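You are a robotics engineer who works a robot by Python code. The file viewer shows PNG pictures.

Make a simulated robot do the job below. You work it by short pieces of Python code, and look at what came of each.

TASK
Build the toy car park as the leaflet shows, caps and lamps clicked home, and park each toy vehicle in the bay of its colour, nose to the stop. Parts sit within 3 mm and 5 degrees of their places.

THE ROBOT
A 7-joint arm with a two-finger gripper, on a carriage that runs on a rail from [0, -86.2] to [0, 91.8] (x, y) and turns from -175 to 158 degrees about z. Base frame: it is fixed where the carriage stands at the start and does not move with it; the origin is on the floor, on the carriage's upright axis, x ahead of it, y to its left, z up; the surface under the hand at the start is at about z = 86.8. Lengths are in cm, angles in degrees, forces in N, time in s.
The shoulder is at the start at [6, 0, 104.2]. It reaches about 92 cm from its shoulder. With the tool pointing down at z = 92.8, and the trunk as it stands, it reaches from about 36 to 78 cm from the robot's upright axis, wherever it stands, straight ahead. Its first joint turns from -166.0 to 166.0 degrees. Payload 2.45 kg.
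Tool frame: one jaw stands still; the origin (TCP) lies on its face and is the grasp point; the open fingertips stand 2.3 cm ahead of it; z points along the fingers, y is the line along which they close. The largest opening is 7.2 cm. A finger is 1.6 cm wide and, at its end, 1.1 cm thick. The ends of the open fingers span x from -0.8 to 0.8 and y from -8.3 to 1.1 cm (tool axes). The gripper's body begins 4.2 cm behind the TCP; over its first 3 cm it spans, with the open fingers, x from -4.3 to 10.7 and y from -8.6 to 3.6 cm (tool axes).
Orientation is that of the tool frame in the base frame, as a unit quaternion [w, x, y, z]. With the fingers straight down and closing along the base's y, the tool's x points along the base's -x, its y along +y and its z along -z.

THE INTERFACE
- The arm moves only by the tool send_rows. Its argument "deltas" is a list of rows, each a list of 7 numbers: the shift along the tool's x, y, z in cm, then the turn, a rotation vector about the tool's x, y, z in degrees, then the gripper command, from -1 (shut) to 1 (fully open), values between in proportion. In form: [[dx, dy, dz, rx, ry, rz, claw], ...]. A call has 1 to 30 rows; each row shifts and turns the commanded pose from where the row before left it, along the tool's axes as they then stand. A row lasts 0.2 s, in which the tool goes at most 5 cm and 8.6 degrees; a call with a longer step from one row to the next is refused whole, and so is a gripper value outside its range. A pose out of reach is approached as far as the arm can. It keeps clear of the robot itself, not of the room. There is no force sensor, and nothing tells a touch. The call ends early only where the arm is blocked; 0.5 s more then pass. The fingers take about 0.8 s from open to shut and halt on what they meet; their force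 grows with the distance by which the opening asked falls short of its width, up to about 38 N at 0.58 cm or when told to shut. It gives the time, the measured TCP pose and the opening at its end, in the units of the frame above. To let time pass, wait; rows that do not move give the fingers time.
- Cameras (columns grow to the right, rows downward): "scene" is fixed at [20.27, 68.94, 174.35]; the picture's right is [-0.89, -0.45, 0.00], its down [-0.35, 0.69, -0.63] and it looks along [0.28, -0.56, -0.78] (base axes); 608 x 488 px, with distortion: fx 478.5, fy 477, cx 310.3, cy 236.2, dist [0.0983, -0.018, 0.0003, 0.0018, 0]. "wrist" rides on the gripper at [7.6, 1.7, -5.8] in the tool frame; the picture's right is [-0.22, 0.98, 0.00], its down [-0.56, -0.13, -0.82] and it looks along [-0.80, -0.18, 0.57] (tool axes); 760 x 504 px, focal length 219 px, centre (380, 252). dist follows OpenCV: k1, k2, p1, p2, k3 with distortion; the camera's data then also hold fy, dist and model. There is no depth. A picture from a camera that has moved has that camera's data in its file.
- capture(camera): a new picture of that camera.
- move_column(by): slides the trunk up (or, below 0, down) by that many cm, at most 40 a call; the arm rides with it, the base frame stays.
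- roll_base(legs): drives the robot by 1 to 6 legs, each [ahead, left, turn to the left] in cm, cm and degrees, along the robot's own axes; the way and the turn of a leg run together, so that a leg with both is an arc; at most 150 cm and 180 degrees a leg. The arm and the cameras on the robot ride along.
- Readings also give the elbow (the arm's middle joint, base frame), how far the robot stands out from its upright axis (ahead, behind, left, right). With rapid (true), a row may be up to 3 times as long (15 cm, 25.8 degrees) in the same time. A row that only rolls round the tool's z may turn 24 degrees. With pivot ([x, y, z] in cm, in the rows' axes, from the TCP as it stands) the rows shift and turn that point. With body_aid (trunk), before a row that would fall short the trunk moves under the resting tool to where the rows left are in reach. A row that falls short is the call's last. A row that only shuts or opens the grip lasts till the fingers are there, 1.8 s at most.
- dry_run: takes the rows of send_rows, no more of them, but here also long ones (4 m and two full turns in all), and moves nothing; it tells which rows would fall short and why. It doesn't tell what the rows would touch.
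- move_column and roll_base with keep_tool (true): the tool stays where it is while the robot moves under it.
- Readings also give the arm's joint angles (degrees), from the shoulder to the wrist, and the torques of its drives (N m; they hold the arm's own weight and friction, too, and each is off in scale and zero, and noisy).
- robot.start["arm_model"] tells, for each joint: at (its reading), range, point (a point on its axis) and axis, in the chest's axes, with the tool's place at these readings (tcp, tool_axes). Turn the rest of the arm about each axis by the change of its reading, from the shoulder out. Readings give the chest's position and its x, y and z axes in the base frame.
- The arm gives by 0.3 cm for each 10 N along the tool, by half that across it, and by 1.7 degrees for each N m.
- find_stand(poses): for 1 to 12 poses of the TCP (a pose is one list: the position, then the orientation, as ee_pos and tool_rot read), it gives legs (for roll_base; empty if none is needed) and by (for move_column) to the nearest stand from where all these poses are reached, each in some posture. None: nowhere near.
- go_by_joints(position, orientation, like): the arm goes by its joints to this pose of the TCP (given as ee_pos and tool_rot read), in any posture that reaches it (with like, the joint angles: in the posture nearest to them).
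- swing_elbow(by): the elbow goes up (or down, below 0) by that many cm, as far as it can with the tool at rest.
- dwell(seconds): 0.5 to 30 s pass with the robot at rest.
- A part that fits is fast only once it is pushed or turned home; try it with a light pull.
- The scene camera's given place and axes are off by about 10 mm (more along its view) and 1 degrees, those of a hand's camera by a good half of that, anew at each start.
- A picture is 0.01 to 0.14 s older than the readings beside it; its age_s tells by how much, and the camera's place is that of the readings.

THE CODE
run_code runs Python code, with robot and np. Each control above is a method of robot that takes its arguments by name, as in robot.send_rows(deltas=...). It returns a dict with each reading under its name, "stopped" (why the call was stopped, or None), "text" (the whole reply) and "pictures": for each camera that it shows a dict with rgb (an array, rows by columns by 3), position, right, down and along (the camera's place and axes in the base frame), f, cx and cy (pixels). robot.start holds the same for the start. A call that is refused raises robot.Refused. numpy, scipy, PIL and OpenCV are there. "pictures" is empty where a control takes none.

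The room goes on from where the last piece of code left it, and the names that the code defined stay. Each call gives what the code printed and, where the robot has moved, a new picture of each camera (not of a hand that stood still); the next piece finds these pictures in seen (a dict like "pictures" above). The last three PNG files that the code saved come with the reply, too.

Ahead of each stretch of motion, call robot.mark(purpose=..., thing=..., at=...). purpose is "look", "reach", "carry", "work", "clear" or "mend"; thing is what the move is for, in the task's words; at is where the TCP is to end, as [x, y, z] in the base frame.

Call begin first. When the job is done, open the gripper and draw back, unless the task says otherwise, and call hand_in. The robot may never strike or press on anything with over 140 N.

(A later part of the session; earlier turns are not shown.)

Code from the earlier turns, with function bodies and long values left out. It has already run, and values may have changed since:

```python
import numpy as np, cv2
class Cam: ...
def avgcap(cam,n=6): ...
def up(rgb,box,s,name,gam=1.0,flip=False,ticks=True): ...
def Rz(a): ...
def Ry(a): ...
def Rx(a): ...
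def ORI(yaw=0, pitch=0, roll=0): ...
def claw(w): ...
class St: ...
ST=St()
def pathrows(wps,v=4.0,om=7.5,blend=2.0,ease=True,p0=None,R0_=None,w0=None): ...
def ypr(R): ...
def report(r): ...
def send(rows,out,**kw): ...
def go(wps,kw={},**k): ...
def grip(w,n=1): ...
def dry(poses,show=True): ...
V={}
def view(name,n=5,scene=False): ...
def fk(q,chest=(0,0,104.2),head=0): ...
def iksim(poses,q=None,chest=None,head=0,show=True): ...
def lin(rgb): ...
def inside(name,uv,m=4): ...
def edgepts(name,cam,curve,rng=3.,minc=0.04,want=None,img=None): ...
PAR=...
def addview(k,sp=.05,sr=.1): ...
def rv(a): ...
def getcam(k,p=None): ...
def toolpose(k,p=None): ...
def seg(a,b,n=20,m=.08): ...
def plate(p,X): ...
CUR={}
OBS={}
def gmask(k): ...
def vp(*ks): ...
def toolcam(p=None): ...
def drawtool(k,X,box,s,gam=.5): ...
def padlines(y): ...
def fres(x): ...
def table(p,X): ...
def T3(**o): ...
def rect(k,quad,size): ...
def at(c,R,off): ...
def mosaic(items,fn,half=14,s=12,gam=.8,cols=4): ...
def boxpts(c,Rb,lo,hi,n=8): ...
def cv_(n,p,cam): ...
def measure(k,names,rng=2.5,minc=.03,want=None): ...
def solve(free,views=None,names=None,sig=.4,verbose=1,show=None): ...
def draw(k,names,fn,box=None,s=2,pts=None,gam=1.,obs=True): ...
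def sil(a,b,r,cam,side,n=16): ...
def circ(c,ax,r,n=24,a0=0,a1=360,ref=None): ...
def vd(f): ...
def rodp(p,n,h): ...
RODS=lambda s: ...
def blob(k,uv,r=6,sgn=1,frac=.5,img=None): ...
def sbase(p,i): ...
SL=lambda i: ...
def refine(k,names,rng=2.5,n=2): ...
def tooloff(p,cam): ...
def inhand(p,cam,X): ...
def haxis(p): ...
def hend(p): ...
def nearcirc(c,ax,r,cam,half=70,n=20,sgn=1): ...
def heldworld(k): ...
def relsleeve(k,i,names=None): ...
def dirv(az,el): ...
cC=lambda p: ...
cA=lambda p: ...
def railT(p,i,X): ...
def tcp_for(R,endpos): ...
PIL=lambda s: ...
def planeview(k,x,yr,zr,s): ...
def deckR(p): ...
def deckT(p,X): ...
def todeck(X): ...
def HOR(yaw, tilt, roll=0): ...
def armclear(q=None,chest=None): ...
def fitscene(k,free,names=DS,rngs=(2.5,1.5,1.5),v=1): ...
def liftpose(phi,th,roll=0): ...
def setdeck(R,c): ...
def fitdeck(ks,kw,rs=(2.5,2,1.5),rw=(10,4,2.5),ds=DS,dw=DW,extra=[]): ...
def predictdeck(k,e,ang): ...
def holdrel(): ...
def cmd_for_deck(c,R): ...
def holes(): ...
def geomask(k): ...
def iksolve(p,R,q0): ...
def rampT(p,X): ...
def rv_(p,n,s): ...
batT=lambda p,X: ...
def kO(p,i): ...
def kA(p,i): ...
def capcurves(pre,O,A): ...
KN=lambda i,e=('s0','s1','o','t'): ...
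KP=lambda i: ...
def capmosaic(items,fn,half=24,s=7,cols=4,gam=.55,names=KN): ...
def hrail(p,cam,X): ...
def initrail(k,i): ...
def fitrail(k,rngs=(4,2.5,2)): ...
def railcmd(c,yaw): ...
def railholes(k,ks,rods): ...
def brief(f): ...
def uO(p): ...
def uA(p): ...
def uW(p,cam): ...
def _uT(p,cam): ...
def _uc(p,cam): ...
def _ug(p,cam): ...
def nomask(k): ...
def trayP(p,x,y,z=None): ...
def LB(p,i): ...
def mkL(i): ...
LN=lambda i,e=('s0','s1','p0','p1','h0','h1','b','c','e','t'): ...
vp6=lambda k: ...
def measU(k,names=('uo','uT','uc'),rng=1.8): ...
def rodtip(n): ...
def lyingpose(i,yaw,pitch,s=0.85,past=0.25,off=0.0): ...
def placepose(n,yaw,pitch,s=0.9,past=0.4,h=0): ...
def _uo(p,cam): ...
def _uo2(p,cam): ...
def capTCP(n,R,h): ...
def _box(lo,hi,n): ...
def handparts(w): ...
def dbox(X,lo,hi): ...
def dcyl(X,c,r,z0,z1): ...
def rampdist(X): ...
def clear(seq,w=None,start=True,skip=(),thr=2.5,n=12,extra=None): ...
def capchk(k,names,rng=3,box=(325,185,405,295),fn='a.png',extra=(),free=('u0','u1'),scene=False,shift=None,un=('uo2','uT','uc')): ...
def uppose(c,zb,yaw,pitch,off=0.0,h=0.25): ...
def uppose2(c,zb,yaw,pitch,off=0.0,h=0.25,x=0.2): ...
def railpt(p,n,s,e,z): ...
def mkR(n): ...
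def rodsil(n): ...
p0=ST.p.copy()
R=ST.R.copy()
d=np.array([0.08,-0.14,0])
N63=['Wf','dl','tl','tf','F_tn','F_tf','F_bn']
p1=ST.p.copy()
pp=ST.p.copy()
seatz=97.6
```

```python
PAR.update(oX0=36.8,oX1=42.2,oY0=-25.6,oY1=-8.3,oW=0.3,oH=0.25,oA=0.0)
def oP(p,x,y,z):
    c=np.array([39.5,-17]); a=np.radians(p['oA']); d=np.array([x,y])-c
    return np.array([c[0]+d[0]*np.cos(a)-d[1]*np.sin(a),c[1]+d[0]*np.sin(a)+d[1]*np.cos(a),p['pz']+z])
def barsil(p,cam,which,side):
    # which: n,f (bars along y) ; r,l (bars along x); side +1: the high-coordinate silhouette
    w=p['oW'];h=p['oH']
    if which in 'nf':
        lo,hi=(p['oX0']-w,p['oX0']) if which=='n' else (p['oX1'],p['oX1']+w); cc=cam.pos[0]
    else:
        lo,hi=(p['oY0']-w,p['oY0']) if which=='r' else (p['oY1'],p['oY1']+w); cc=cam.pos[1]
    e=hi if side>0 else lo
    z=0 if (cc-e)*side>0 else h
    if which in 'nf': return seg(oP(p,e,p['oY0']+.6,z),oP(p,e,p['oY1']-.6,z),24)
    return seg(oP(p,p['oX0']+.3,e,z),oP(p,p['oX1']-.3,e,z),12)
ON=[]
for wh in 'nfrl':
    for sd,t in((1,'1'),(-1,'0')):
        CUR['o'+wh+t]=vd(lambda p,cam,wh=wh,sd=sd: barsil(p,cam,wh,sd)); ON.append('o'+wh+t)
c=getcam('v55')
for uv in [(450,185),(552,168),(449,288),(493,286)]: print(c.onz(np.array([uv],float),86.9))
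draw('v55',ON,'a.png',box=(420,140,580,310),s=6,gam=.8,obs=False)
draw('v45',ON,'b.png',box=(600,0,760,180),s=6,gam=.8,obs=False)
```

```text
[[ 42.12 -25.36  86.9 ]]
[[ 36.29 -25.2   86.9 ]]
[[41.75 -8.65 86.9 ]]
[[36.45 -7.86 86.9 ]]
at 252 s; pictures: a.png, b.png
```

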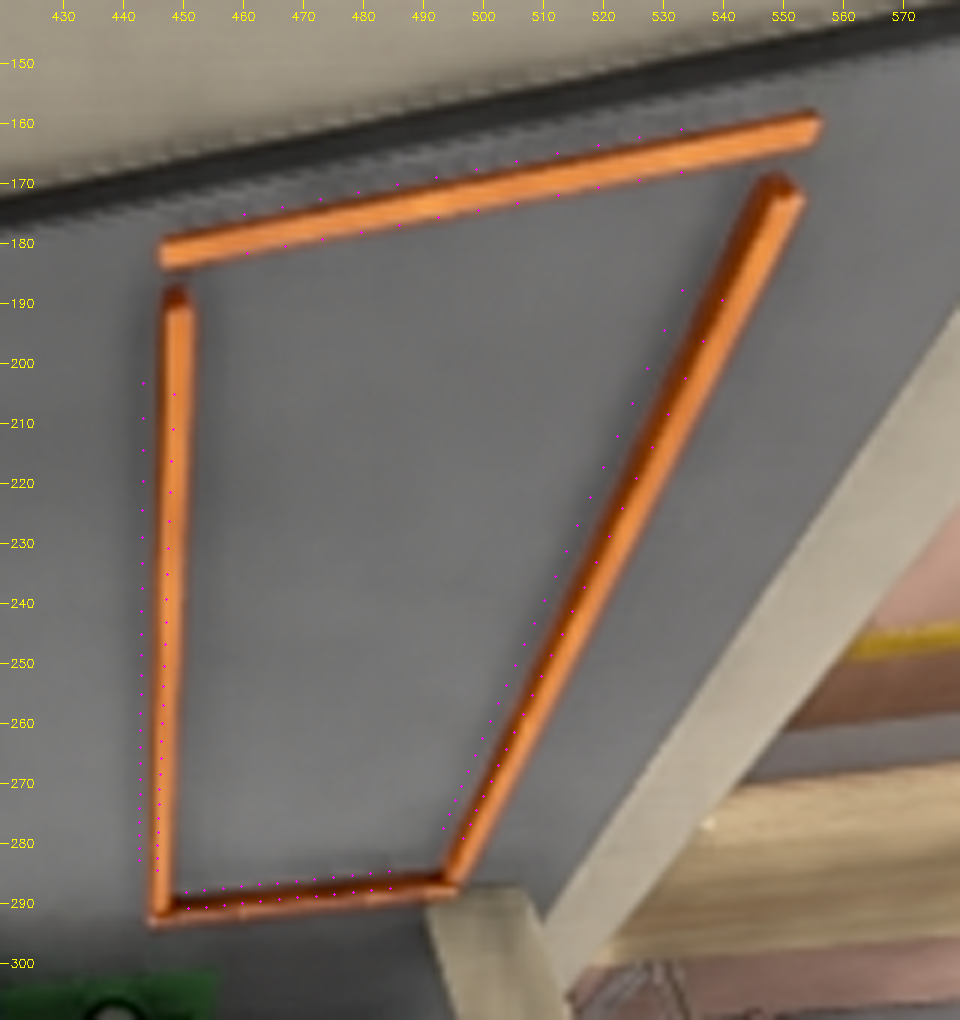

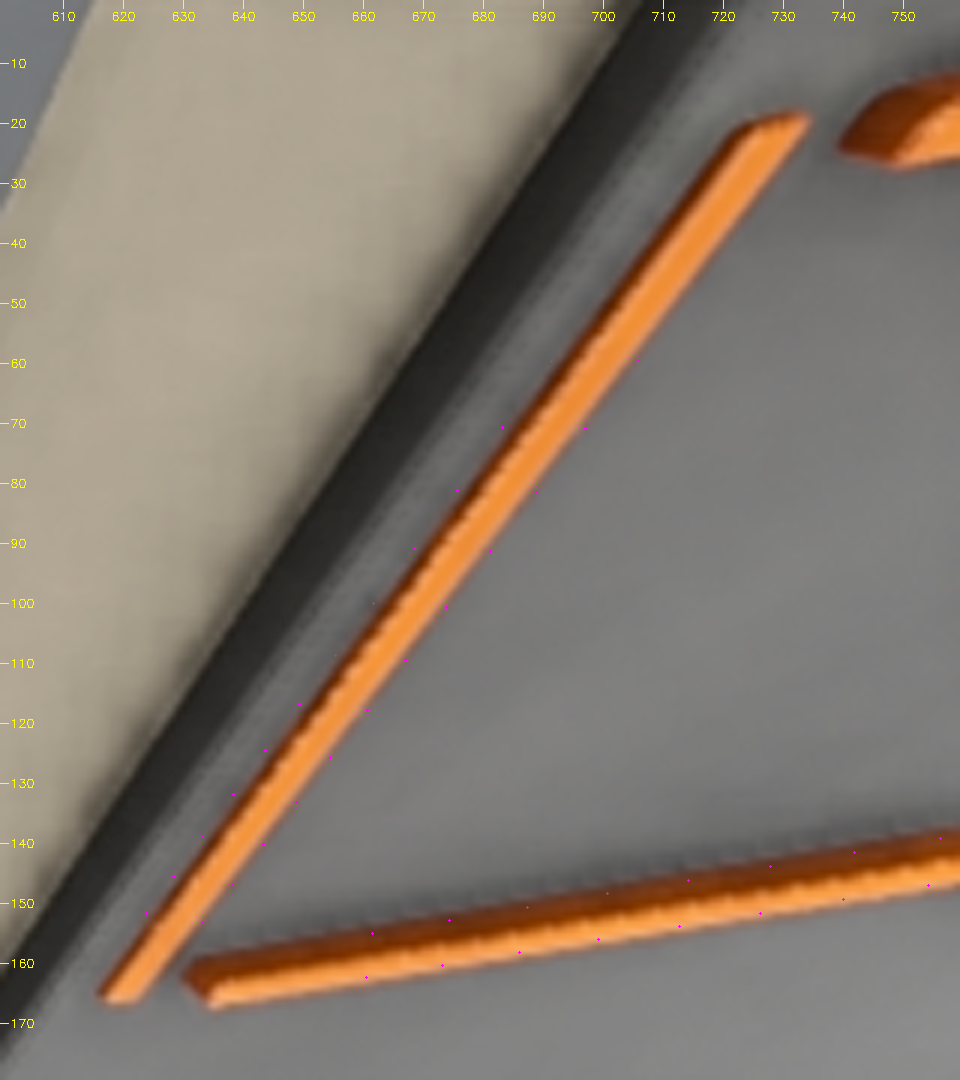

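```python
o=OBS[('v55','yl')]; print(type(o),[np.shape(x) for x in o], o[2][:5], o[0][:2], o[1][:2])
from scipy.ndimage import map_coordinates
def chroma_or(rgb):
    f=rgb.astype(float); return (f[...,0]-f[...,2])/(f.sum(2)+30)
def measC(k,names,img,rng=4,minc=0.08,sign=None):
    cam=getcam(k); m=V[k].get('mask')
    for n in names:
        f=CUR[n]; X=f(PAR,cam) if getattr(f,'vd',0) else f(PAR)
        uv=cam.proj(X); t=np.gradient(uv,axis=0); t/=np.linalg.norm(t,axis=1)[:,None]+1e-9; nr=np.c_[-t[:,1],t[:,0]]
        s=np.arange(-rng,rng+.01,.25); P=[];N=[];I=[]
        for i,(u,nn) in enumerate(zip(uv,nr)):
            if not(3<u[0]<img.shape[1]-4 and 3<u[1]<img.shape[0]-4): continue
            if (X[i]-cam.pos)@cam.R[:,2]<1: continue
            if m is not None and m.shape==img.shape and m[int(u[1]),int(u[0])]: continue
            q=u+s[:,None]*nn; v=map_coordinates(img,[q[:,1],q[:,0]],order=1,mode='nearest')
            g=np.gradient(v)
            if sign is not None:
                # outward direction = away from the partner point
                sg=sign(n,i,u,nn,cam); g=-g*sg
            else: g=np.abs(g)
            j=np.argmax(g)
            if j<2 or j>len(s)-3 or g[j]*8<minc: continue
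            w=np.maximum(g[max(j-5,0):j+6]-g[j]*.4,0); sj=(w*s[max(j-5,0):j+6]).sum()/w.sum()
            P.append(u+sj*nn);N.append(nn);I.append(i)
        if len(I)>=3: OBS[(k,n)]=(np.array(P),np.array(N),np.array(I))
        else: OBS.pop((k,n),None)
PAR.update(oHr=0.15,oHl=0.3,oH=0.3,oW=0.25,oX0=36.55,oX1=42.0,oY0=-25.5,oY1=-7.9)
def barsil(p,cam,which,side):
    w=p['oW'];h={'r':p['oHr'],'l':p['oHl']}.get(which,p['oH'])
    if which in 'nf':
        lo,hi=(p['oX0']-w,p['oX0']) if which=='n' else (p['oX1'],p['oX1']+w); cc=cam.pos[0]
    else:
        lo,hi=(p['oY0']-w,p['oY0']) if which=='r' else (p['oY1'],p['oY1']+w); cc=cam.pos[1]
    e=hi if side>0 else lo
    z=0 if (cc-e)*side>0 else h
    if which in 'nf': return seg(oP(p,e,p['oY0']+.6,z),oP(p,e,p['oY1']-.6,z),24)
    return seg(oP(p,p['oX0']+.3,e,z),oP(p,p['oX1']-.3,e,z),12)
def osign(n,i,u,nn,cam):
    o=n[:2]+('0' if n[2]=='1' else '1'); v=cam.proj(CUR[o](PAR,cam))[i]
    return 1 if (u-v)@nn>0 else -1
OV=['v55','g12','v45','g10','v46','v48','v12','v13','v4','v5','v21']
for it in range(3):
    for kk in OV: measC(kk,ON,chroma_or(V[kk]['rgb']),rng=4 if it==0 else 2.5,sign=osign)
    solve(['oX0','oX1','oY0','oY1','oW','oH','oHr','oHl','oA'],views=OV,names=ON,verbose=2 if it==2 else 0)
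draw('v55',ON,'a.png',box=(420,140,580,310),s=6,gam=.8)
draw('v46',ON,'b.png',box=(170,120,370,230),s=6,gam=.8)
```

```text
<class 'tuple'> [(28, 2), (28, 2), (28,)] [0 1 2 3 4] [[627.79  62.61]
 [613.46  66.37]] [[-0.25 -0.97]
 [-0.25 -0.97]]
oX0=36.48(0.00) oX1=42.19(0.00) oY0=-25.71(0.00) oY1=-8.10(0.00) oW=0.07(0.00) oH=0.28(0.01) oHr=0.32(0.00) oHl=0.51(0.01) oA=0.11(0.03)
  v55 on1:-0.0/24 on0:-0.6/18 of1:-0.9/24 or1:1.1/12 or0:-0.6/12 ol1:-1.4/12 ol0:0.5/12
  g12 on1:0.3/24 on0:0.7/24 of1:-0.2/24 of0:1.8/4 or1:0.3/12 or0:0.0/12 ol1:-1.3/12 ol0:0.7/12
  v45 of0:0.8/7 or1:0.3/12 or0:-0.6/12 of1:0.4/7
  g10 or1:-0.5/7 or0:-0.1/8 of0:0.3/3 of1:-0.7/3
  v46 on1:-0.2/24 on0:-0.4/24 of1:0.0/23 of0:-0.2/23 or1:0.7/12 or0:0.1/11
  v48 on1:-0.5/24 on0:-0.9/24 of1:-0.3/16 of0:-0.6/16 or1:0.1/12 or0:1.0/11
  v12 on0:-0.0/24 of1:0.5/18 of0:-0.1/18 or1:0.7/12 or0:0.1/11 on1:0.4/22 ol1:0.4/12
  v13 on1:0.7/24 on0:-0.3/24 of1:0.4/15 of0:-0.2/18 or1:1.3/12 or0:-0.3/12 ol0:-0.0/5 ol1:0.1/12
  v4 on1:0.5/19 on0:0.4/19 of1:0.4/23 of0:0.0/23 or1:-0.9/7 ol0:-0.1/10 ol1:-1.4/12
  v5 on1:0.4/20 on0:0.1/19 of1:0.3/24 of0:-0.3/24 or1:-0.5/11 or0:0.3/10 ol0:-0.1/10 ol1:-1.0/12
  v21 of1:-0.4/24 of0:0.1/24 ol1:0.1/11 ol0:-1.6/12
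at 252 s; pictures: a.png, b.png
```

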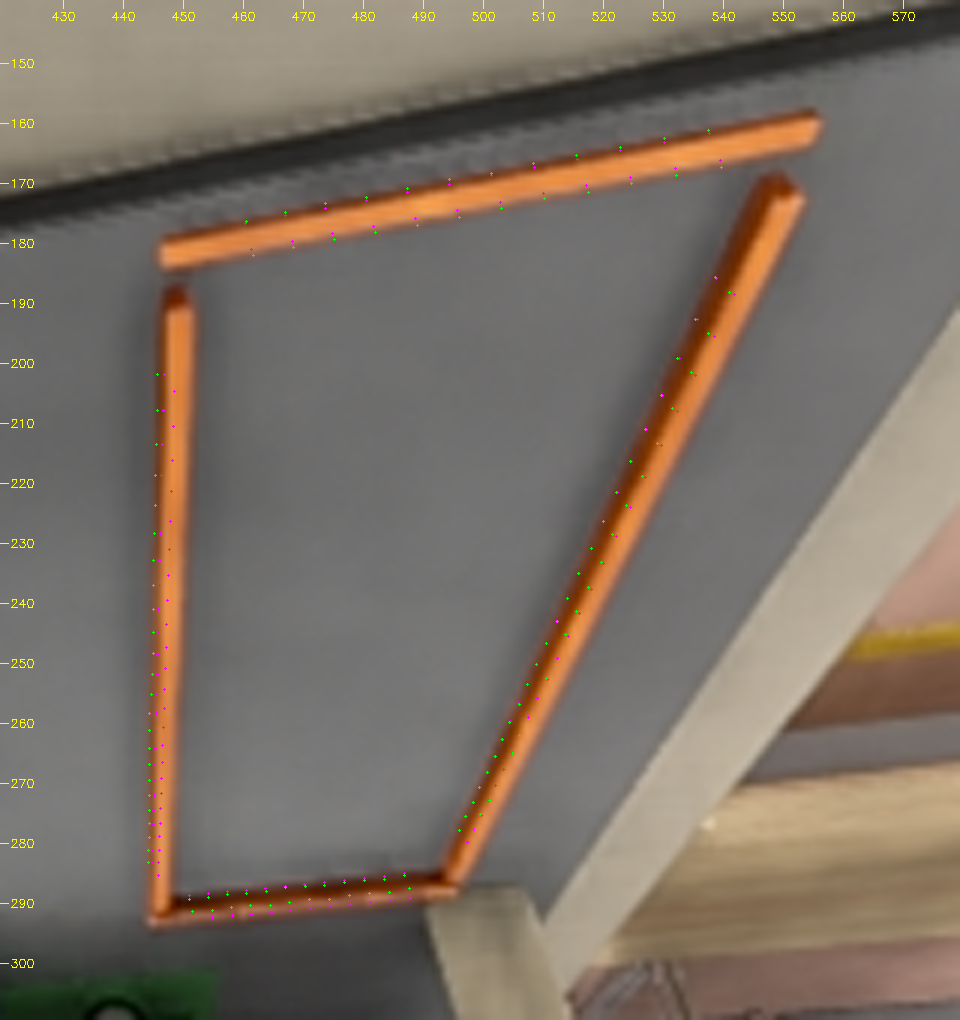

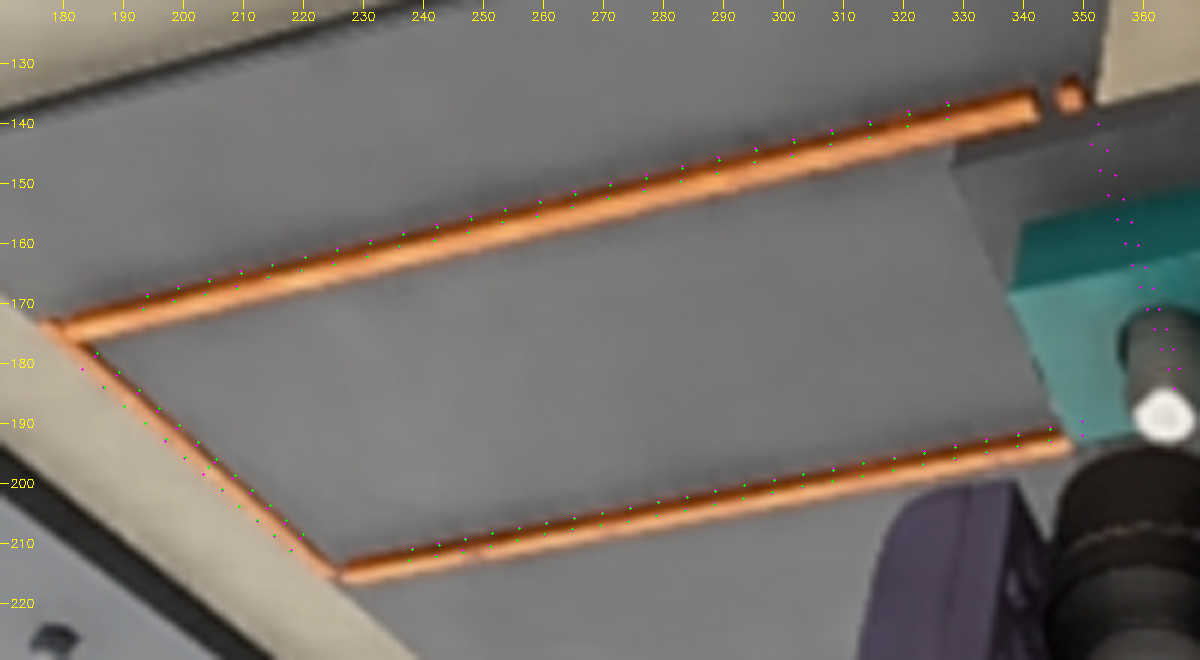

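```python
def chroma_or(rgb):
    f=rgb.astype(float); d=f[...,0]-f[...,2]
    return np.clip(d/np.percentile(d[d>40],25),0,1)
PAR.update(oHr=0.15,oHl=0.3,oH=0.3,oW=0.3,oX0=36.55,oX1=42.0,oY0=-25.5,oY1=-8.1)
for it in range(3):
    for kk in OV:
        f=V[kk]['rgb'].astype(float); img=np.clip((f[...,0]-f[...,2])/75,0,1)
        measC(kk,ON,img,rng=4 if it==0 else 2.5,sign=osign)
    solve(['oX0','oX1','oY0','oY1','oW','oH','oHr','oHl','oA'],views=OV,names=ON,verbose=2 if it==2 else 0)
draw('v55',ON,'a.png',box=(420,140,580,310),s=6,gam=.8)
draw('v46',ON,'b.png',box=(170,120,370,230),s=6,gam=.8)
print('centre',(PAR['oX0']+PAR['oX1'])/2,(PAR['oY0']+PAR['oY1'])/2,'size',PAR['oX1']-PAR['oX0'],PAR['oY1']-PAR['oY0'])
```

```text
oX0=36.55(0.01) oX1=42.15(0.00) oY0=-25.69(0.00) oY1=-8.28(0.01) oW=0.15(0.01) oH=0.67(0.01) oHr=0.34(0.00) oHl=0.62(0.01) oA=-0.02(0.03)
  v55 on1:0.1/24 on0:0.5/24 of1:-0.8/24 or1:0.7/12 or0:-0.1/12 ol1:0.3/12 ol0:1.1/11 of0:1.6/24
  g12 on1:0.7/24 on0:-0.5/24 of1:-0.2/24 of0:1.0/24 or1:-0.1/12 or0:0.4/12 ol1:-0.0/12 ol0:1.2/11
  v45 of0:0.2/7 or1:-0.2/12 or0:-0.1/12 of1:1.1/7
  g10 or1:-1.1/7 or0:0.6/8 of0:-0.4/3
  v46 on1:-1.2/24 on0:-0.1/24 of1:-0.5/17 of0:-0.2/23 or1:0.5/12 or0:-0.2/12
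  v48 on1:-1.4/24 on0:-0.5/24 of1:-0.6/16 of0:-0.5/16 or1:0.0/12 or0:-0.5/12
  v12 on0:0.1/24 of1:-0.5/19 of0:-0.2/19 or1:0.4/12 or0:0.0/12 ol1:2.0/10
  v13 on0:0.2/24 of1:0.1/9 of0:-0.3/19 or1:1.0/12 or0:0.1/12 ol0:-0.7/12 ol1:1.3/12 on1:-1.4/24
  v4 on1:0.6/19 on0:-0.2/20 of1:0.5/23 of0:0.0/22 or1:-1.2/7 or0:-0.2/6 ol1:-0.1/12 ol0:-1.8/12
  v5 on1:0.3/19 on0:-0.3/20 of1:0.3/24 of0:0.0/24 or1:-0.7/11 or0:0.0/10 ol1:0.2/12 ol0:-1.7/12
  v21 of1:0.4/24 of0:-1.8/5 ol1:-0.3/10 ol0:0.1/12
centre 39.35103585953609 -16.984196930932875 size 5.593291373266922 17.403686451991685
at 252 s; pictures: a.png, b.png
```

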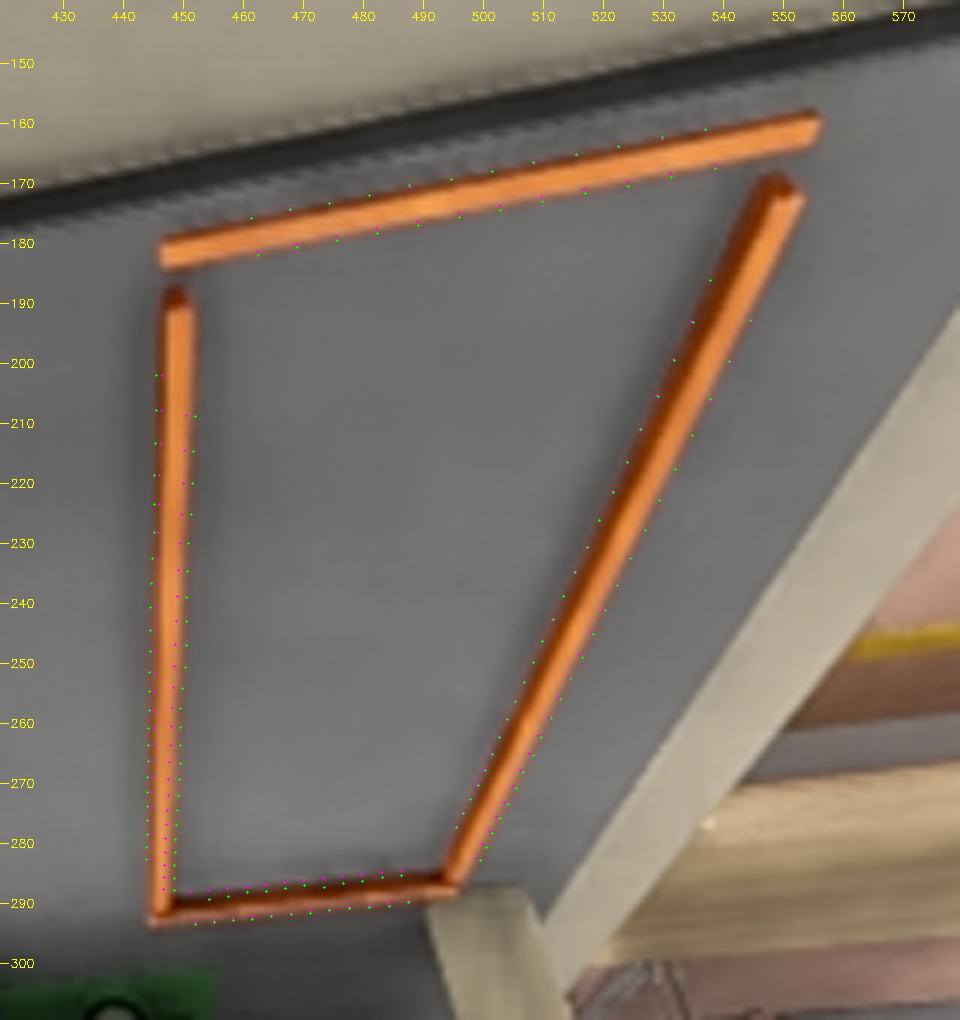

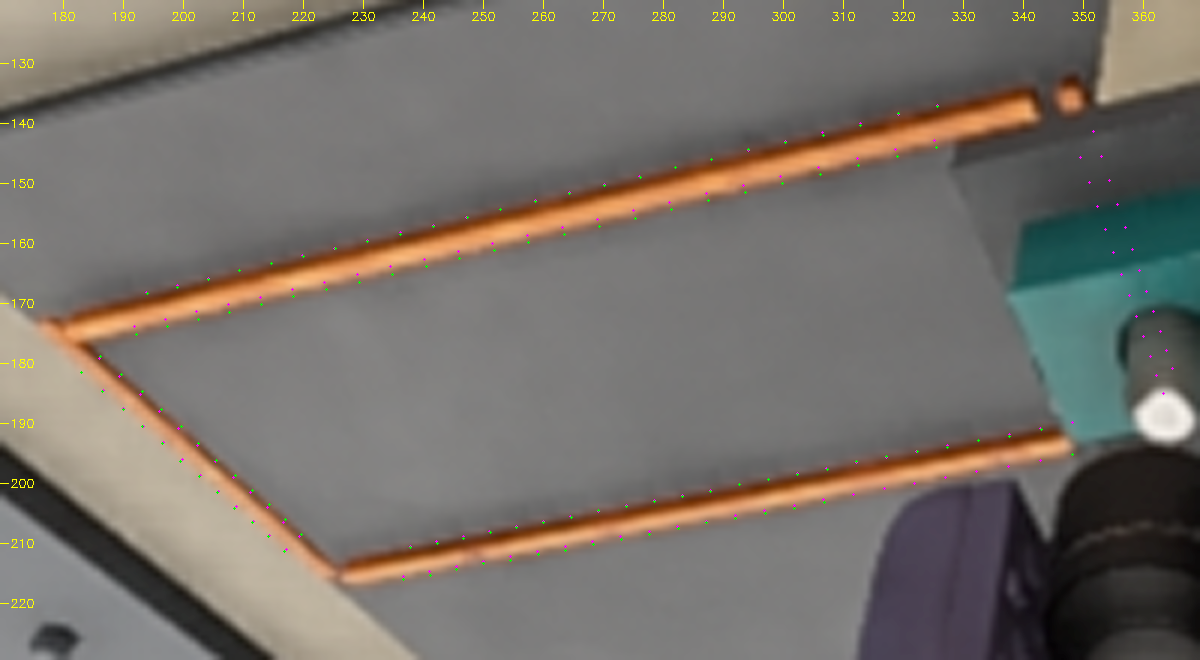

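```python
PAR.update(cXn=36.4,cXf=42.25,cYr=-25.7,cYl=-8.0,cH=0.35,cHr=0.15,cHl=0.35)
CUR['cn']=lambda p: seg(oP(p,p['cXn'],-24.5,p['cH']),oP(p,p['cXn'],-9.5,p['cH']),24)
CUR['cfar']=lambda p: seg(oP(p,p['cXf'],-24.5,p['cH']),oP(p,p['cXf'],-9.5,p['cH']),24)
CUR['cr']=lambda p: seg(oP(p,37,p['cYr'],p['cHr']),oP(p,41.7,p['cYr'],p['cHr']),12)
CUR['cl']=lambda p: seg(oP(p,37,p['cYl'],p['cHl']),oP(p,41.7,p['cYl'],p['cHl']),12)
CN=['cn','cfar','cr','cl']; WID={}
def measRidge(k,names,rng=7):
    cam=getcam(k); m=V[k].get('mask'); f=V[k]['rgb'].astype(float); G=f[...,1]*.5+f[...,0]*.5-f[...,2]*.35; C=f[...,0]-f[...,2]
    for n in names:
        X=CUR[n](PAR); uv=cam.proj(X); t=np.gradient(uv,axis=0); t/=np.linalg.norm(t,axis=1)[:,None]+1e-9; nr=np.c_[-t[:,1],t[:,0]]
        s=np.arange(-rng,rng+.01,.25); P=[];N=[];I=[];W=[]
        for i,(u,nn) in enumerate(zip(uv,nr)):
            if not(8<u[0]<752 and 8<u[1]<496) or (m is not None and m.shape==G.shape and m[int(u[1]),int(u[0])]): continue
            q=u+s[:,None]*nn; v=map_coordinates(G,[q[:,1],q[:,0]],order=1); c=map_coordinates(C,[q[:,1],q[:,0]],order=1)
            v=np.where(c>25,v,np.minimum(v,np.median(v)))
            j=np.argmax(v)
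            if c[j]<80: continue
            thr=(v[j]+np.median(np.r_[v[:4],v[-4:]]))/2
            a=j;b=j
            while a>0 and v[a]>thr:a-=1
            while b<len(s)-1 and v[b]>thr:b+=1
            if a==0 or b==len(s)-1: continue
            sa=s[a]+.25*(thr-v[a])/(v[a+1]-v[a]); sb=s[b]-.25*(thr-v[b])/(v[b-1]-v[b])
            P.append(u+(sa+sb)/2*nn);N.append(nn);I.append(i)
            d=np.array([1,0,0.]) if n in('cn','cfar') else np.array([0,1,0.])
            W.append((sb-sa)/abs((cam.proj((X[i]+d*.1)[None])[0]-u)@nn)*.1)
        if len(I)>=3: OBS[(k,n)]=(np.array(P),np.array(N),np.array(I)); WID[(k,n)]=round(float(np.median(W)),2)
        else: OBS.pop((k,n),None)
PAR['oA']=0
for it in range(3):
    for kk in OV: measRidge(kk,CN)
    solve(['cXn','cXf','cYr','cYl','cH','cHr','cHl','oA'],views=OV,names=CN,verbose=2 if it==2 else 0)
print(WID)
print('centre',(PAR['cXn']+PAR['cXf'])/2,(PAR['cYr']+PAR['cYl'])/2,'size',PAR['cXf']-PAR['cXn'],PAR['cYl']-PAR['cYr'])
draw('v55',CN,'a.png',box=(420,140,580,310),s=6,gam=.8)
```

```text
cXn=36.51(0.00) cXf=42.22(0.00) cYr=-25.80(0.01) cYl=-8.23(0.00) cH=0.50(0.00) cHr=0.24(0.00) cHl=0.50(0.01) oA=-0.00(0.04)
  v55 cn:0.2/24 cfar:0.3/24 cr:0.4/12 cl:-0.0/9
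  g12 cn:0.3/24 cfar:0.1/24 cr:0.1/12 cl:-0.0/4
  v45 cfar:0.7/6 cr:0.0/12
  g10 cr:-0.4/8
  v46 cn:-0.1/24 cfar:-0.1/21
  v48 cn:-0.4/24 cfar:-0.3/17 cr:-0.9/7
  v12 cn:-0.3/24 cfar:-0.0/17 cr:0.3/11 cl:0.0/12
  v13 cn:0.2/24 cfar:0.2/12 cr:1.3/12 cl:0.1/12
  v4 cn:0.2/19 cfar:-0.1/23 cr:-0.3/5 cl:-0.2/12
  v5 cn:-0.0/19 cfar:-0.1/24 cr:-0.0/8 cl:-0.1/12
  v21 cfar:-0.9/24 cl:-0.1/10
{('v55', 'cn'): 0.33, ('v55', 'cfar'): 0.29, ('v55', 'cr'): 0.31, ('v55', 'cl'): 0.74, ('g12', 'cn'): 0.35, ('g12', 'cfar'): 0.3, ('g12', 'cr'): 0.34, ('g12', 'cl'): 0.85, ('v45', 'cfar'): 0.3, ('v45', 'cr'): 0.3, ('g10', 'cr'): 0.32, ('v46', 'cn'): 0.3, ('v46', 'cfar'): 0.34, ('v48', 'cn'): 0.29, ('v48', 'cfar'): 0.35, ('v48', 'cr'): 0.61, ('v12', 'cn'): 0.29, ('v12', 'cfar'): 0.3, ('v12', 'cr'): 0.42, ('v12', 'cl'): 0.29, ('v13', 'cn'): 0.29, ('v13', 'cfar'): 0.31, ('v13', 'cr'): 0.26, ('v13', 'cl'): 0.3, ('v4', 'cn'): 0.39, ('v4', 'cfar'): 0.32, ('v4', 'cr'): 0.43, ('v4', 'cl'): 0.31, ('v5', 'cn'): 0.37, ('v5', 'cfar'): 0.32, ('v5', 'cr'): 0.44, ('v5', 'cl'): 0.3, ('v21', 'cfar'): 0.29, ('v21', 'cl'): 0.35}
centre 39.36462901732557 -17.018154974437167 size 5.712691357853679 17.56789733965868
at 252 s; pictures: a.png
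```

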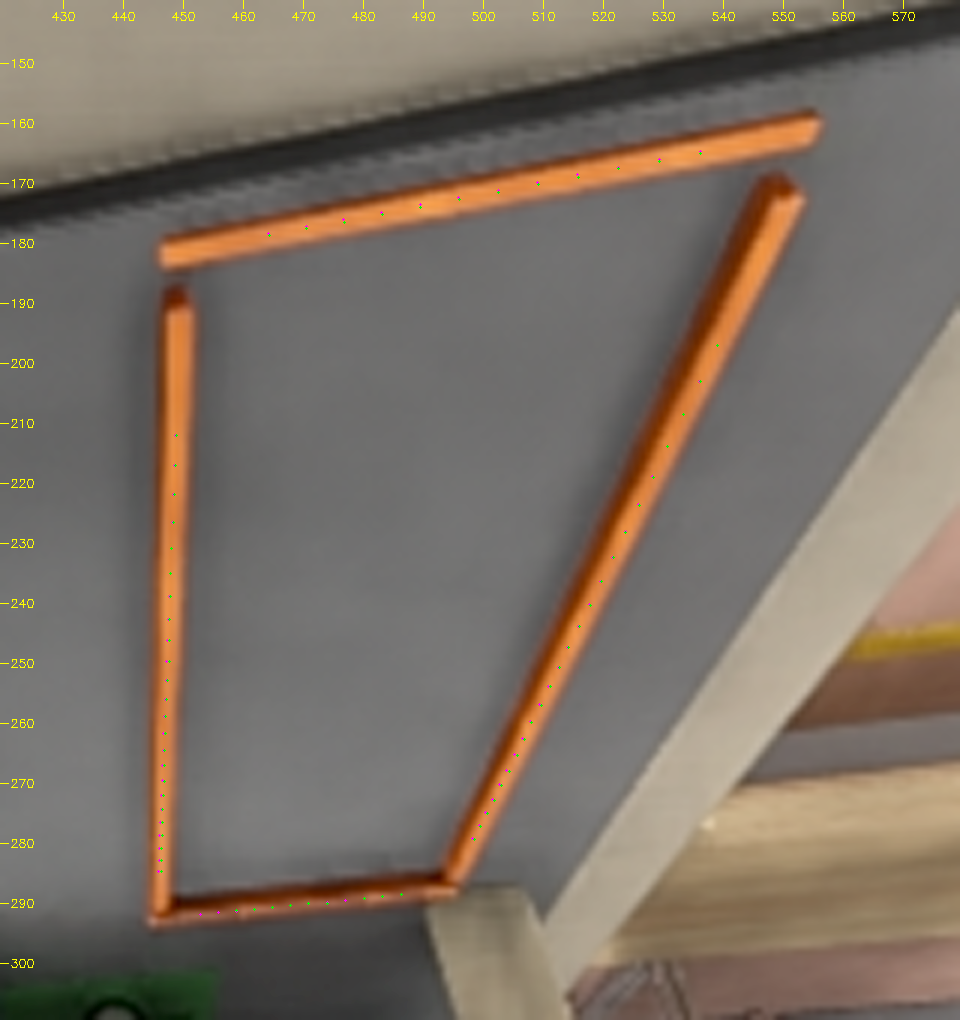

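```python
R=ST.R.copy(); pp=ST.p.copy(); pp[2]=97.62
def rampW(x,y,z):
    a=np.radians(PAR['ma']); return np.array([PAR['mx']+x*np.cos(a)-y*np.sin(a),PAR['my']+x*np.sin(a)+y*np.cos(a),86.05+z])
Rr=ORI(PAR['ma']); bo=np.array([.22,-.05,.05])
gr=rampW(-2.85,PAR['mW']/2+0.55,4.0); pre=gr+bo+[0,0,4.8]
a=pp+R[:,1]*0.25+[0,0,0.3]; b=a+[0,0,2.4]-R[:,2]*0.6
seq=[(b+[1,-6,2],ORI(36,17),3.5),((61,-15,102.5),ORI(18,6),5.5),(pre+[-0.5,4,4.5],ORI(7,0),6.3),(pre,Rr,6.3)]
clear([(a,R),(b,R)]+seq,w=6.3,skip=('capB','railF')); iksim([(s[0],s[1]) for s in seq])
robot.mark(purpose='clear',thing='cap',at=list(np.round(b,2)))
r=go([(pp,R,None,0.3)])
r=grip(2.6)
r=go([(a,R,2.6,0.5),(b,R,2.6)])
robot.mark(purpose='reach',thing='ramp',at=list(np.round(gr,2)))
r=go(seq)
k='v66'; view(k,scene=True); V['S20']=dict(rgb=V[k]['scene']); addview(k,.2,.2); geomask(k)
RM=['m_hb','m_ht','m_lt','m_k','m_hbhtl','m_hbhtr','m_kltl','m_kltr','m_hblbl','m_htkl','m_htkr']
draw(k,RM+['tr','tf','batn','batl','batr'],'a.png',s=2,obs=False,gam=.8)
up(V[k]['scene'],(240,40,480,340),3.3,'b.png',gam=.8)
```

```text
fing-ramp 1.40@6.0; fing-deck 1.86@0.0
[ 53.51  16.86 102.88] [36. 17.  0.] q [-66.  58. -42.  52.  16.  74. -24.] elb [ 23.  -6. 123.] err 0.0 
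[ 61.  -15.  102.5] [18.  6.  0.] q [-48.  45. -44.  83.  16.  70. -40.] elb [ 28. -17. 131.] err 0.0 
[ 66.29 -38.29  99.4 ] [ 7. -0.  0.] q [-23.  50. -43.  78.  13.  78. -54.] elb [ 37. -27. 128.] err 0.0 
[ 66.79 -42.29  94.9 ] [ 5. -0.  0.] q [-18.  54. -42.  78.  18.  73. -55.] elb [ 40. -29. 126.] err 0.0 
t 252.9 ee [52.44 22.99 97.52] err [-0.39  0.19 -0.1 ] rerr [0.04 0.03 0.15] w 1.57 stop None
   q [-65.3, 67.1, -40.4, 41.6, 18.2, 70.5, -20.2] tq [-0.32, -28.79, -3.91, -6.32, 0.12, -0.26, -0.03] chest [-0.06, -37.56, 104.21]
t 253.9 ee [52.46 22.88 97.48] err [-0.37  0.08 -0.14] rerr [0.09 0.16 0.28] w 2.53 stop None
   q [-65.3, 67.2, -40.3, 41.6, 18.3, 70.5, -20.3] tq [1.97, -30.02, -5.24, -6.63, -0.54, -0.76, -0.15] chest [-0.06, -37.55, 104.19]
t 255.2 ee [ 52.26  23.06 100.67] err [-0.25  0.2  -0.21] rerr [0.02 0.02 0.26] w 2.53 stop None
   q [-64.9, 65.6, -40.9, 38.8, 15.6, 75.1, -20.6] tq [0.14, -29.87, -4.25, -7.29, -0.2, -0.35, -0.14] chest [-0.04, -37.55, 104.19]
t 259.6 ee [ 66.53 -42.16  94.79] err [-0.26  0.13 -0.11] rerr [0.22 0.12 0.34] w 6.21 stop None
   q [-18.5, 54.4, -43.0, 79.0, 18.8, 73.0, -56.4] tq [-0.43, -26.01, -6.12, -5.71, -0.08, -0.27, 0.0] chest [0.05, -37.51, 104.2]
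at 260 s; pictures: scene, wrist, a.png, b.png
```

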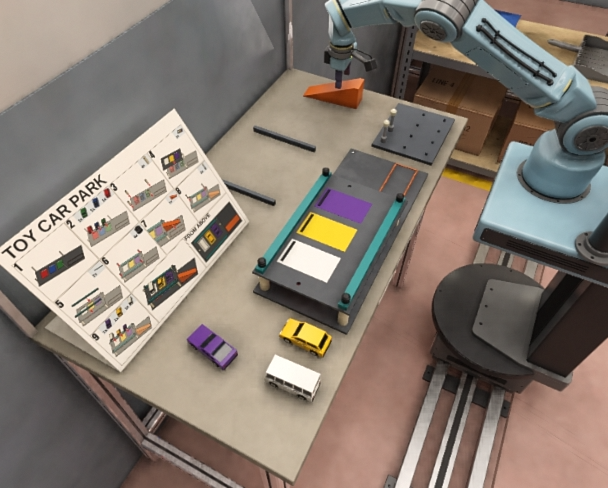

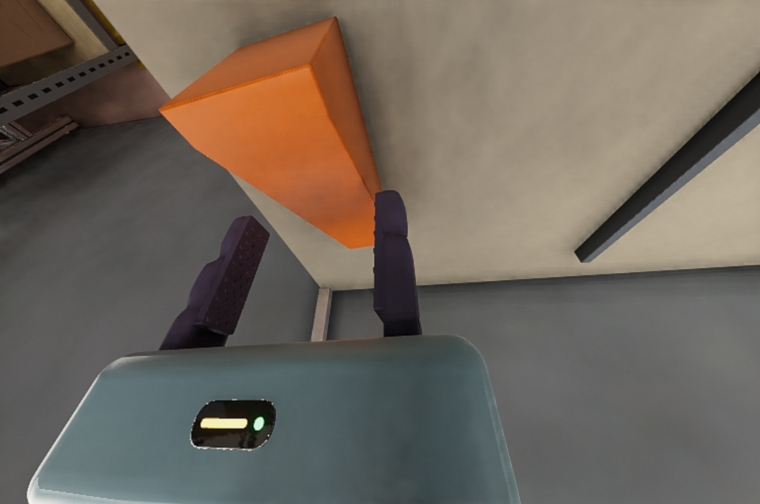

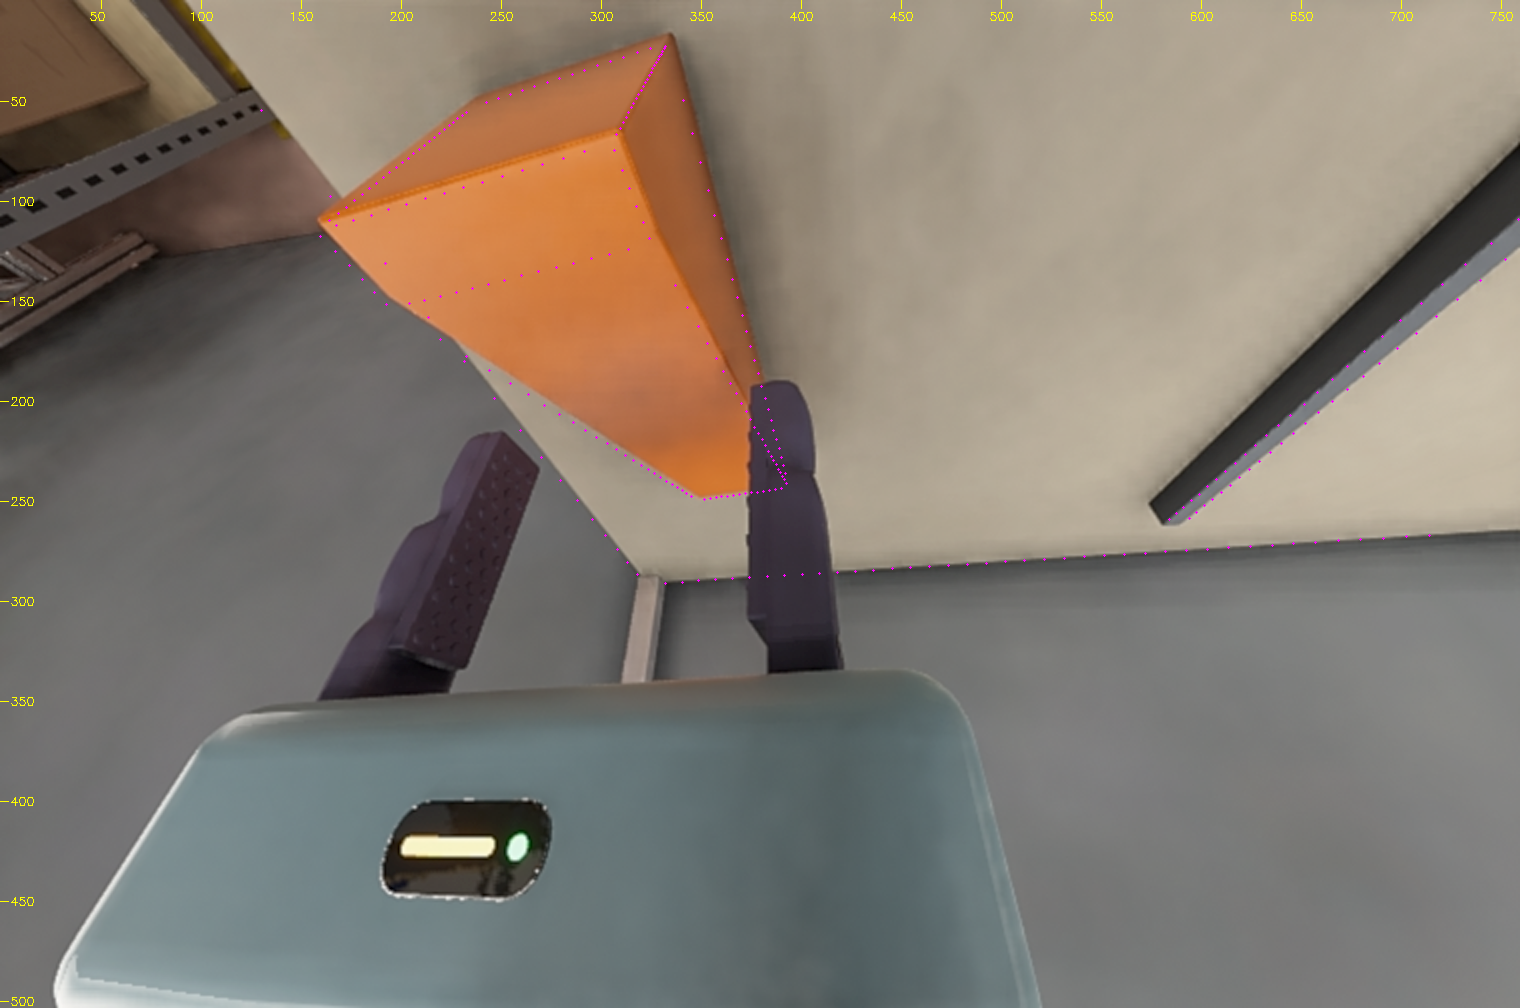

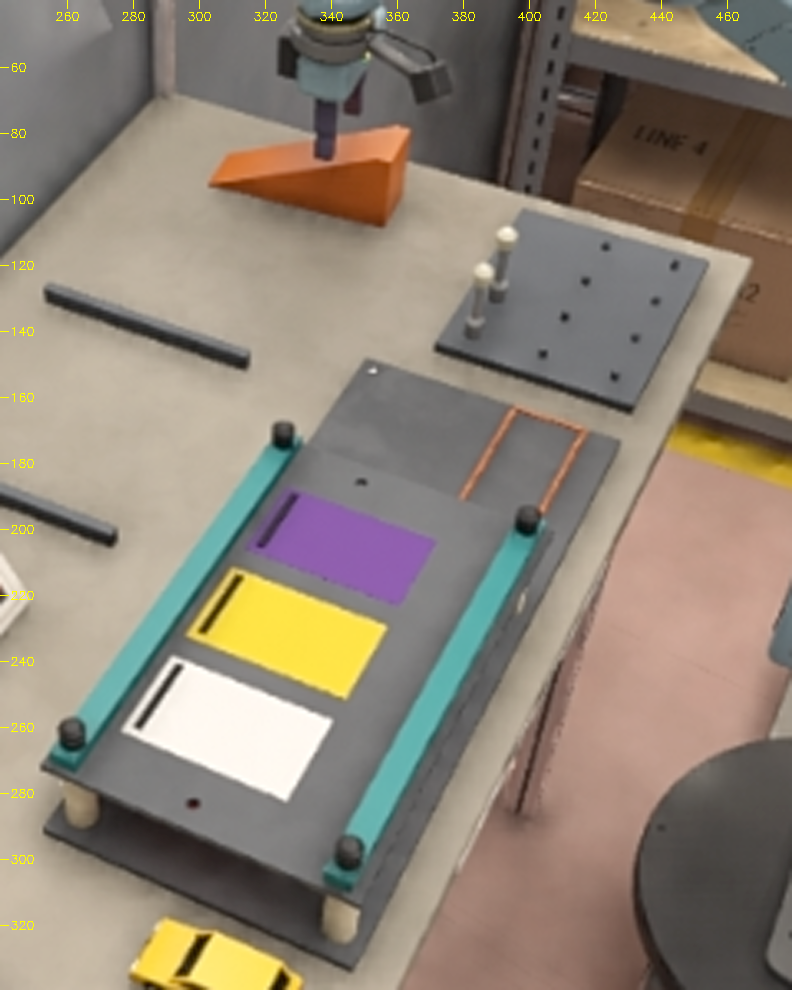

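```python
k='v66'
PAR['v66_0']=0.15;PAR['v66_1']=-0.05
N66=['m_hb','m_ht','m_lt','m_hbhtl','m_hbhtr','m_kltl','m_kltr','m_hblbl','m_htkl','m_htkr','tr','tf','batl','batr']
print(sorted(set(a for a,b in OBS if b.startswith('m_'))))
refine(k,N66,rng=5,n=3)
RVW=sorted(set(a for a,b in OBS if b.startswith('m_')))
MP=['mx','my','ma','mL','mW','mH','mF','mT']
for it in range(3):
    measure(k,N66,rng=3 if it==0 else 2)
    solve(MP+vp6(k)+vp6('v50')+vp6('g11')+vp6('v61')+vp6('g13'),views=RVW,verbose=0)
solve(MP,views=RVW,names=[n for n in CUR if n.startswith('m_')],verbose=2)
solve(vp6(k),views=[k],verbose=2)
tp,tR=toolpose(k); print(tp,V[k]['ee'],ST.p)
draw(k,N66,'a.png',box=(140,0,440,300),s=4,gam=.8)
```

```text
['S0', 'g11', 'g13', 'g6', 'g8', 'g9', 'v0', 'v17', 'v18', 'v21', 'v24', 'v38', 'v41', 'v50', 'v61']
v66_0=0.12(0.01) v66_1=-0.11(0.01) v66_2=0.06(0.01) v66_3=0.03(0.03) v66_4=-0.08(0.04) v66_5=0.01(0.04)
v66 TCP [ 66.71 -42.15  94.78] -cmd [-0.08  0.14 -0.12] rot [0.23 0.15 0.22]
mx=69.70(0.02) my=-45.09(0.00) ma=5.15(0.02) mL=16.94(0.03) mW=5.14(0.01) mH=6.71(0.01) mF=1.38(0.02) mT=0.13(0.02)
  v21 m_hblbl:0.1/6
  g6 m_hblbl:-0.2/7
  v38 m_kltl:0.3/21 m_kltr:0.1/17 m_lt:-0.1/13 m_hblbl:0.0/24
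  v18 m_hb:0.2/12 m_hbhtl:-0.1/24 m_ht:-0.1/12 m_kltl:-0.1/24 m_lt:0.1/14
  v17 m_hb:0.2/14 m_hbhtr:0.1/24 m_kltl:0.1/8
  v0 m_hb:-0.2/14 m_hbhtl:-0.7/20 m_hbhtr:-0.3/20 m_hblbl:-0.3/24 m_kltl:0.2/24 m_kltr:0.0/13 m_lt:-0.2/14
  v24 m_hb:0.1/14 m_hbhtl:-0.2/24 m_hblbr:0.1/24 m_kltr:-0.1/24 m_kltl:0.3/23 m_ht:-0.2/14
  S0 m_kltl:0.1/23 m_kltr:-0.1/23 m_hblbl:-0.0/24 m_hbhtl:0.1/20
  g8 m_kltl:0.1/14 m_hblbl:0.1/17
  v41 m_kltl:-0.1/15 m_hblbl:0.1/18
  g9 m_kltl:-0.1/16 m_hblbl:0.1/19
  v50 m_hblbl:0.0/14 m_kltl:0.2/17
  g11 m_hblbl:-0.0/15
  v61 m_hblbl:-0.0/22 m_kltl:-0.1/24
  g13 m_hblbl:-0.0/22 m_kltl:-0.1/24
  v66 m_hb:-0.3/14 m_lt:0.3/6 m_hbhtl:0.0/24 m_hbhtr:0.1/24 m_kltl:-0.1/7 m_kltr:0.1/23 m_hblbl:0.9/14 m_htkl:0.1/6 m_htkr:-0.1/6
v66_0=0.12(0.01) v66_1=-0.11(0.01) v66_2=0.08(0.01) v66_3=-0.00(0.03) v66_4=-0.05(0.04) v66_5=0.01(0.04)
  v66 m_hb:-0.3/14 m_lt:0.3/6 m_hbhtl:0.0/24 m_hbhtr:0.1/24 m_kltl:-0.1/7 m_kltr:0.1/23 m_hblbl:0.9/14 m_htkl:0.0/6 m_htkr:-0.1/6 tr:0.7/13 tf:-0.7/34 batl:-0.1/23 batr:-0.0/25
[ 66.7  -42.15  94.79] [ 66.53 -42.16  94.79] [ 66.79 -42.29  94.9 ]
at 260 s; pictures: a.png
```

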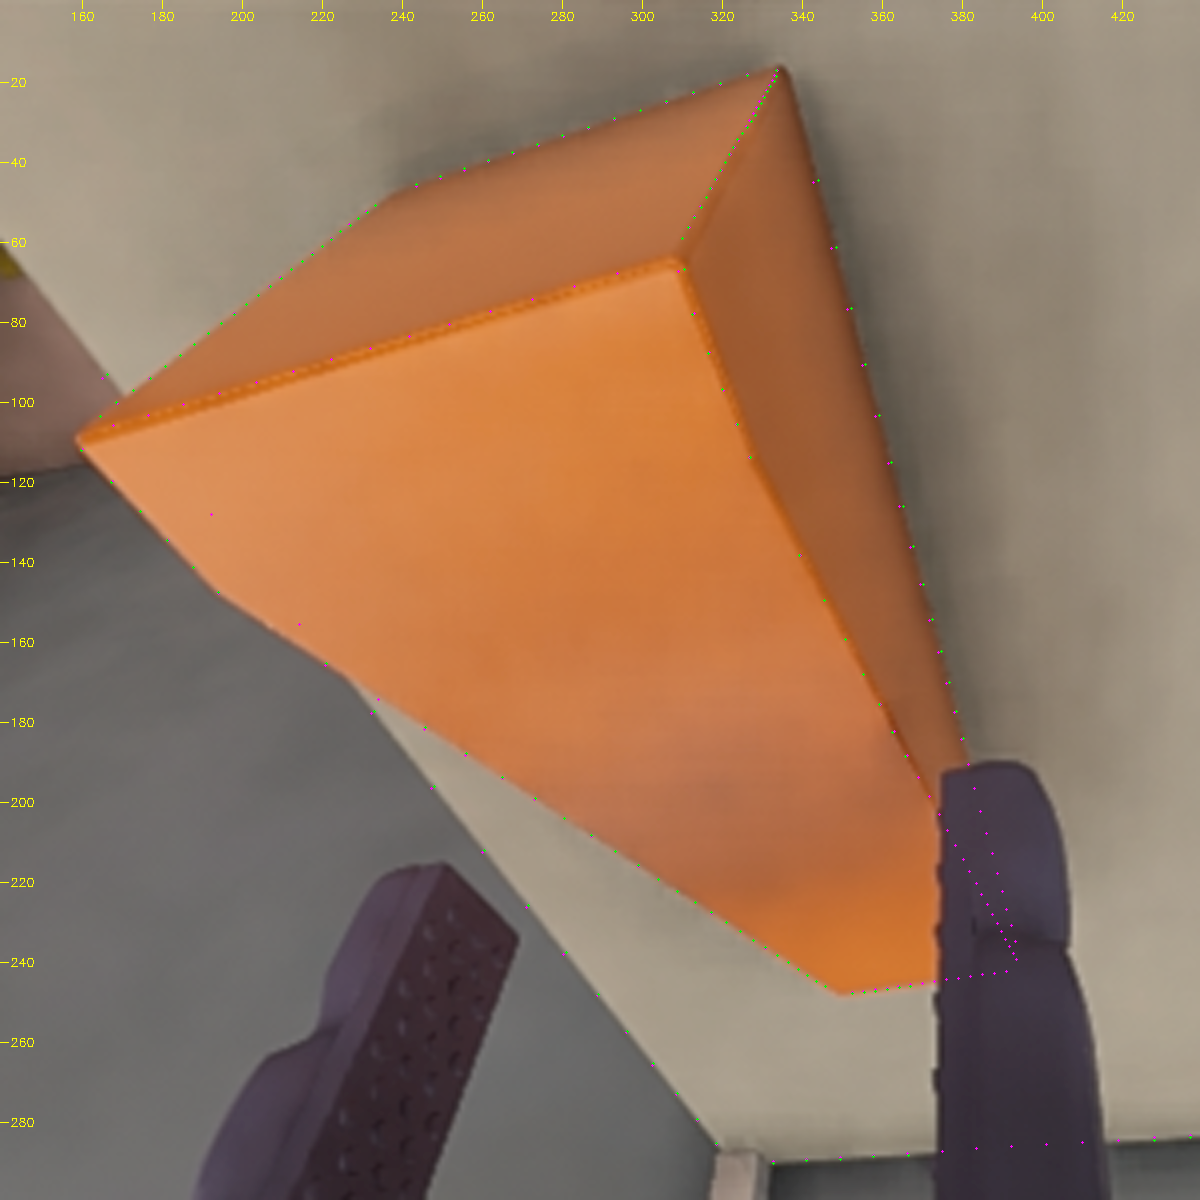

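```python
off=ST.p-tp
Rr=ORI(PAR['ma'])
g1=rampW(-2.85,PAR['mW']/2+0.45,4.5); g2=rampW(-2.85,PAR['mW']/2+0.02,4.0)
print((rampW(-2.85,PAR['mW']/2,4)-tp)@tR,(rampW(-2.85,-PAR['mW']/2,4)-tp)@tR)
r=go([(g1+off,Rr,6.3,2.0),(g2+off,Rr,5.9,0.5)])
r=grip(4.4)
k='g14'; view(k,scene=True); addview(k,.2,.2); geomask(k)
for i in range(3): PAR['g14_%d'%i]=PAR['v66_%d'%i]*.7
print(V[k]['ee'],V[k]['w'])
draw(k,N66,'a.png',s=2,gam=.8,obs=False)
```

```text
[ 0.12 -0.64  4.74] [ 0.14 -5.78  4.72]
t 261.0 ee [ 66.51 -42.76  90.09] err [-0.2   0.15 -0.07] rerr [0.22 0.24 0.35] w 5.97 stop None
   q [-17.6, 58.1, -41.9, 80.3, 23.5, 67.9, -57.4] tq [-0.13, -25.97, -6.09, -5.62, -0.13, -0.21, -0.05] chest [-0.13, -37.47, 104.21]
t 262.1 ee [ 66.51 -42.78  90.08] err [-0.2   0.13 -0.08] rerr [-0.12  0.22  0.24] w 5.14 stop None
   q [-17.6, 58.2, -41.9, 80.4, 23.5, 67.9, -57.3] tq [-0.1, -26.0, -5.93, -5.76, -0.03, -0.21, -0.03] chest [-0.13, -37.47, 104.21]
[ 66.51 -42.78  90.08] 5.14
at 262 s; pictures: scene, wrist, a.png
```

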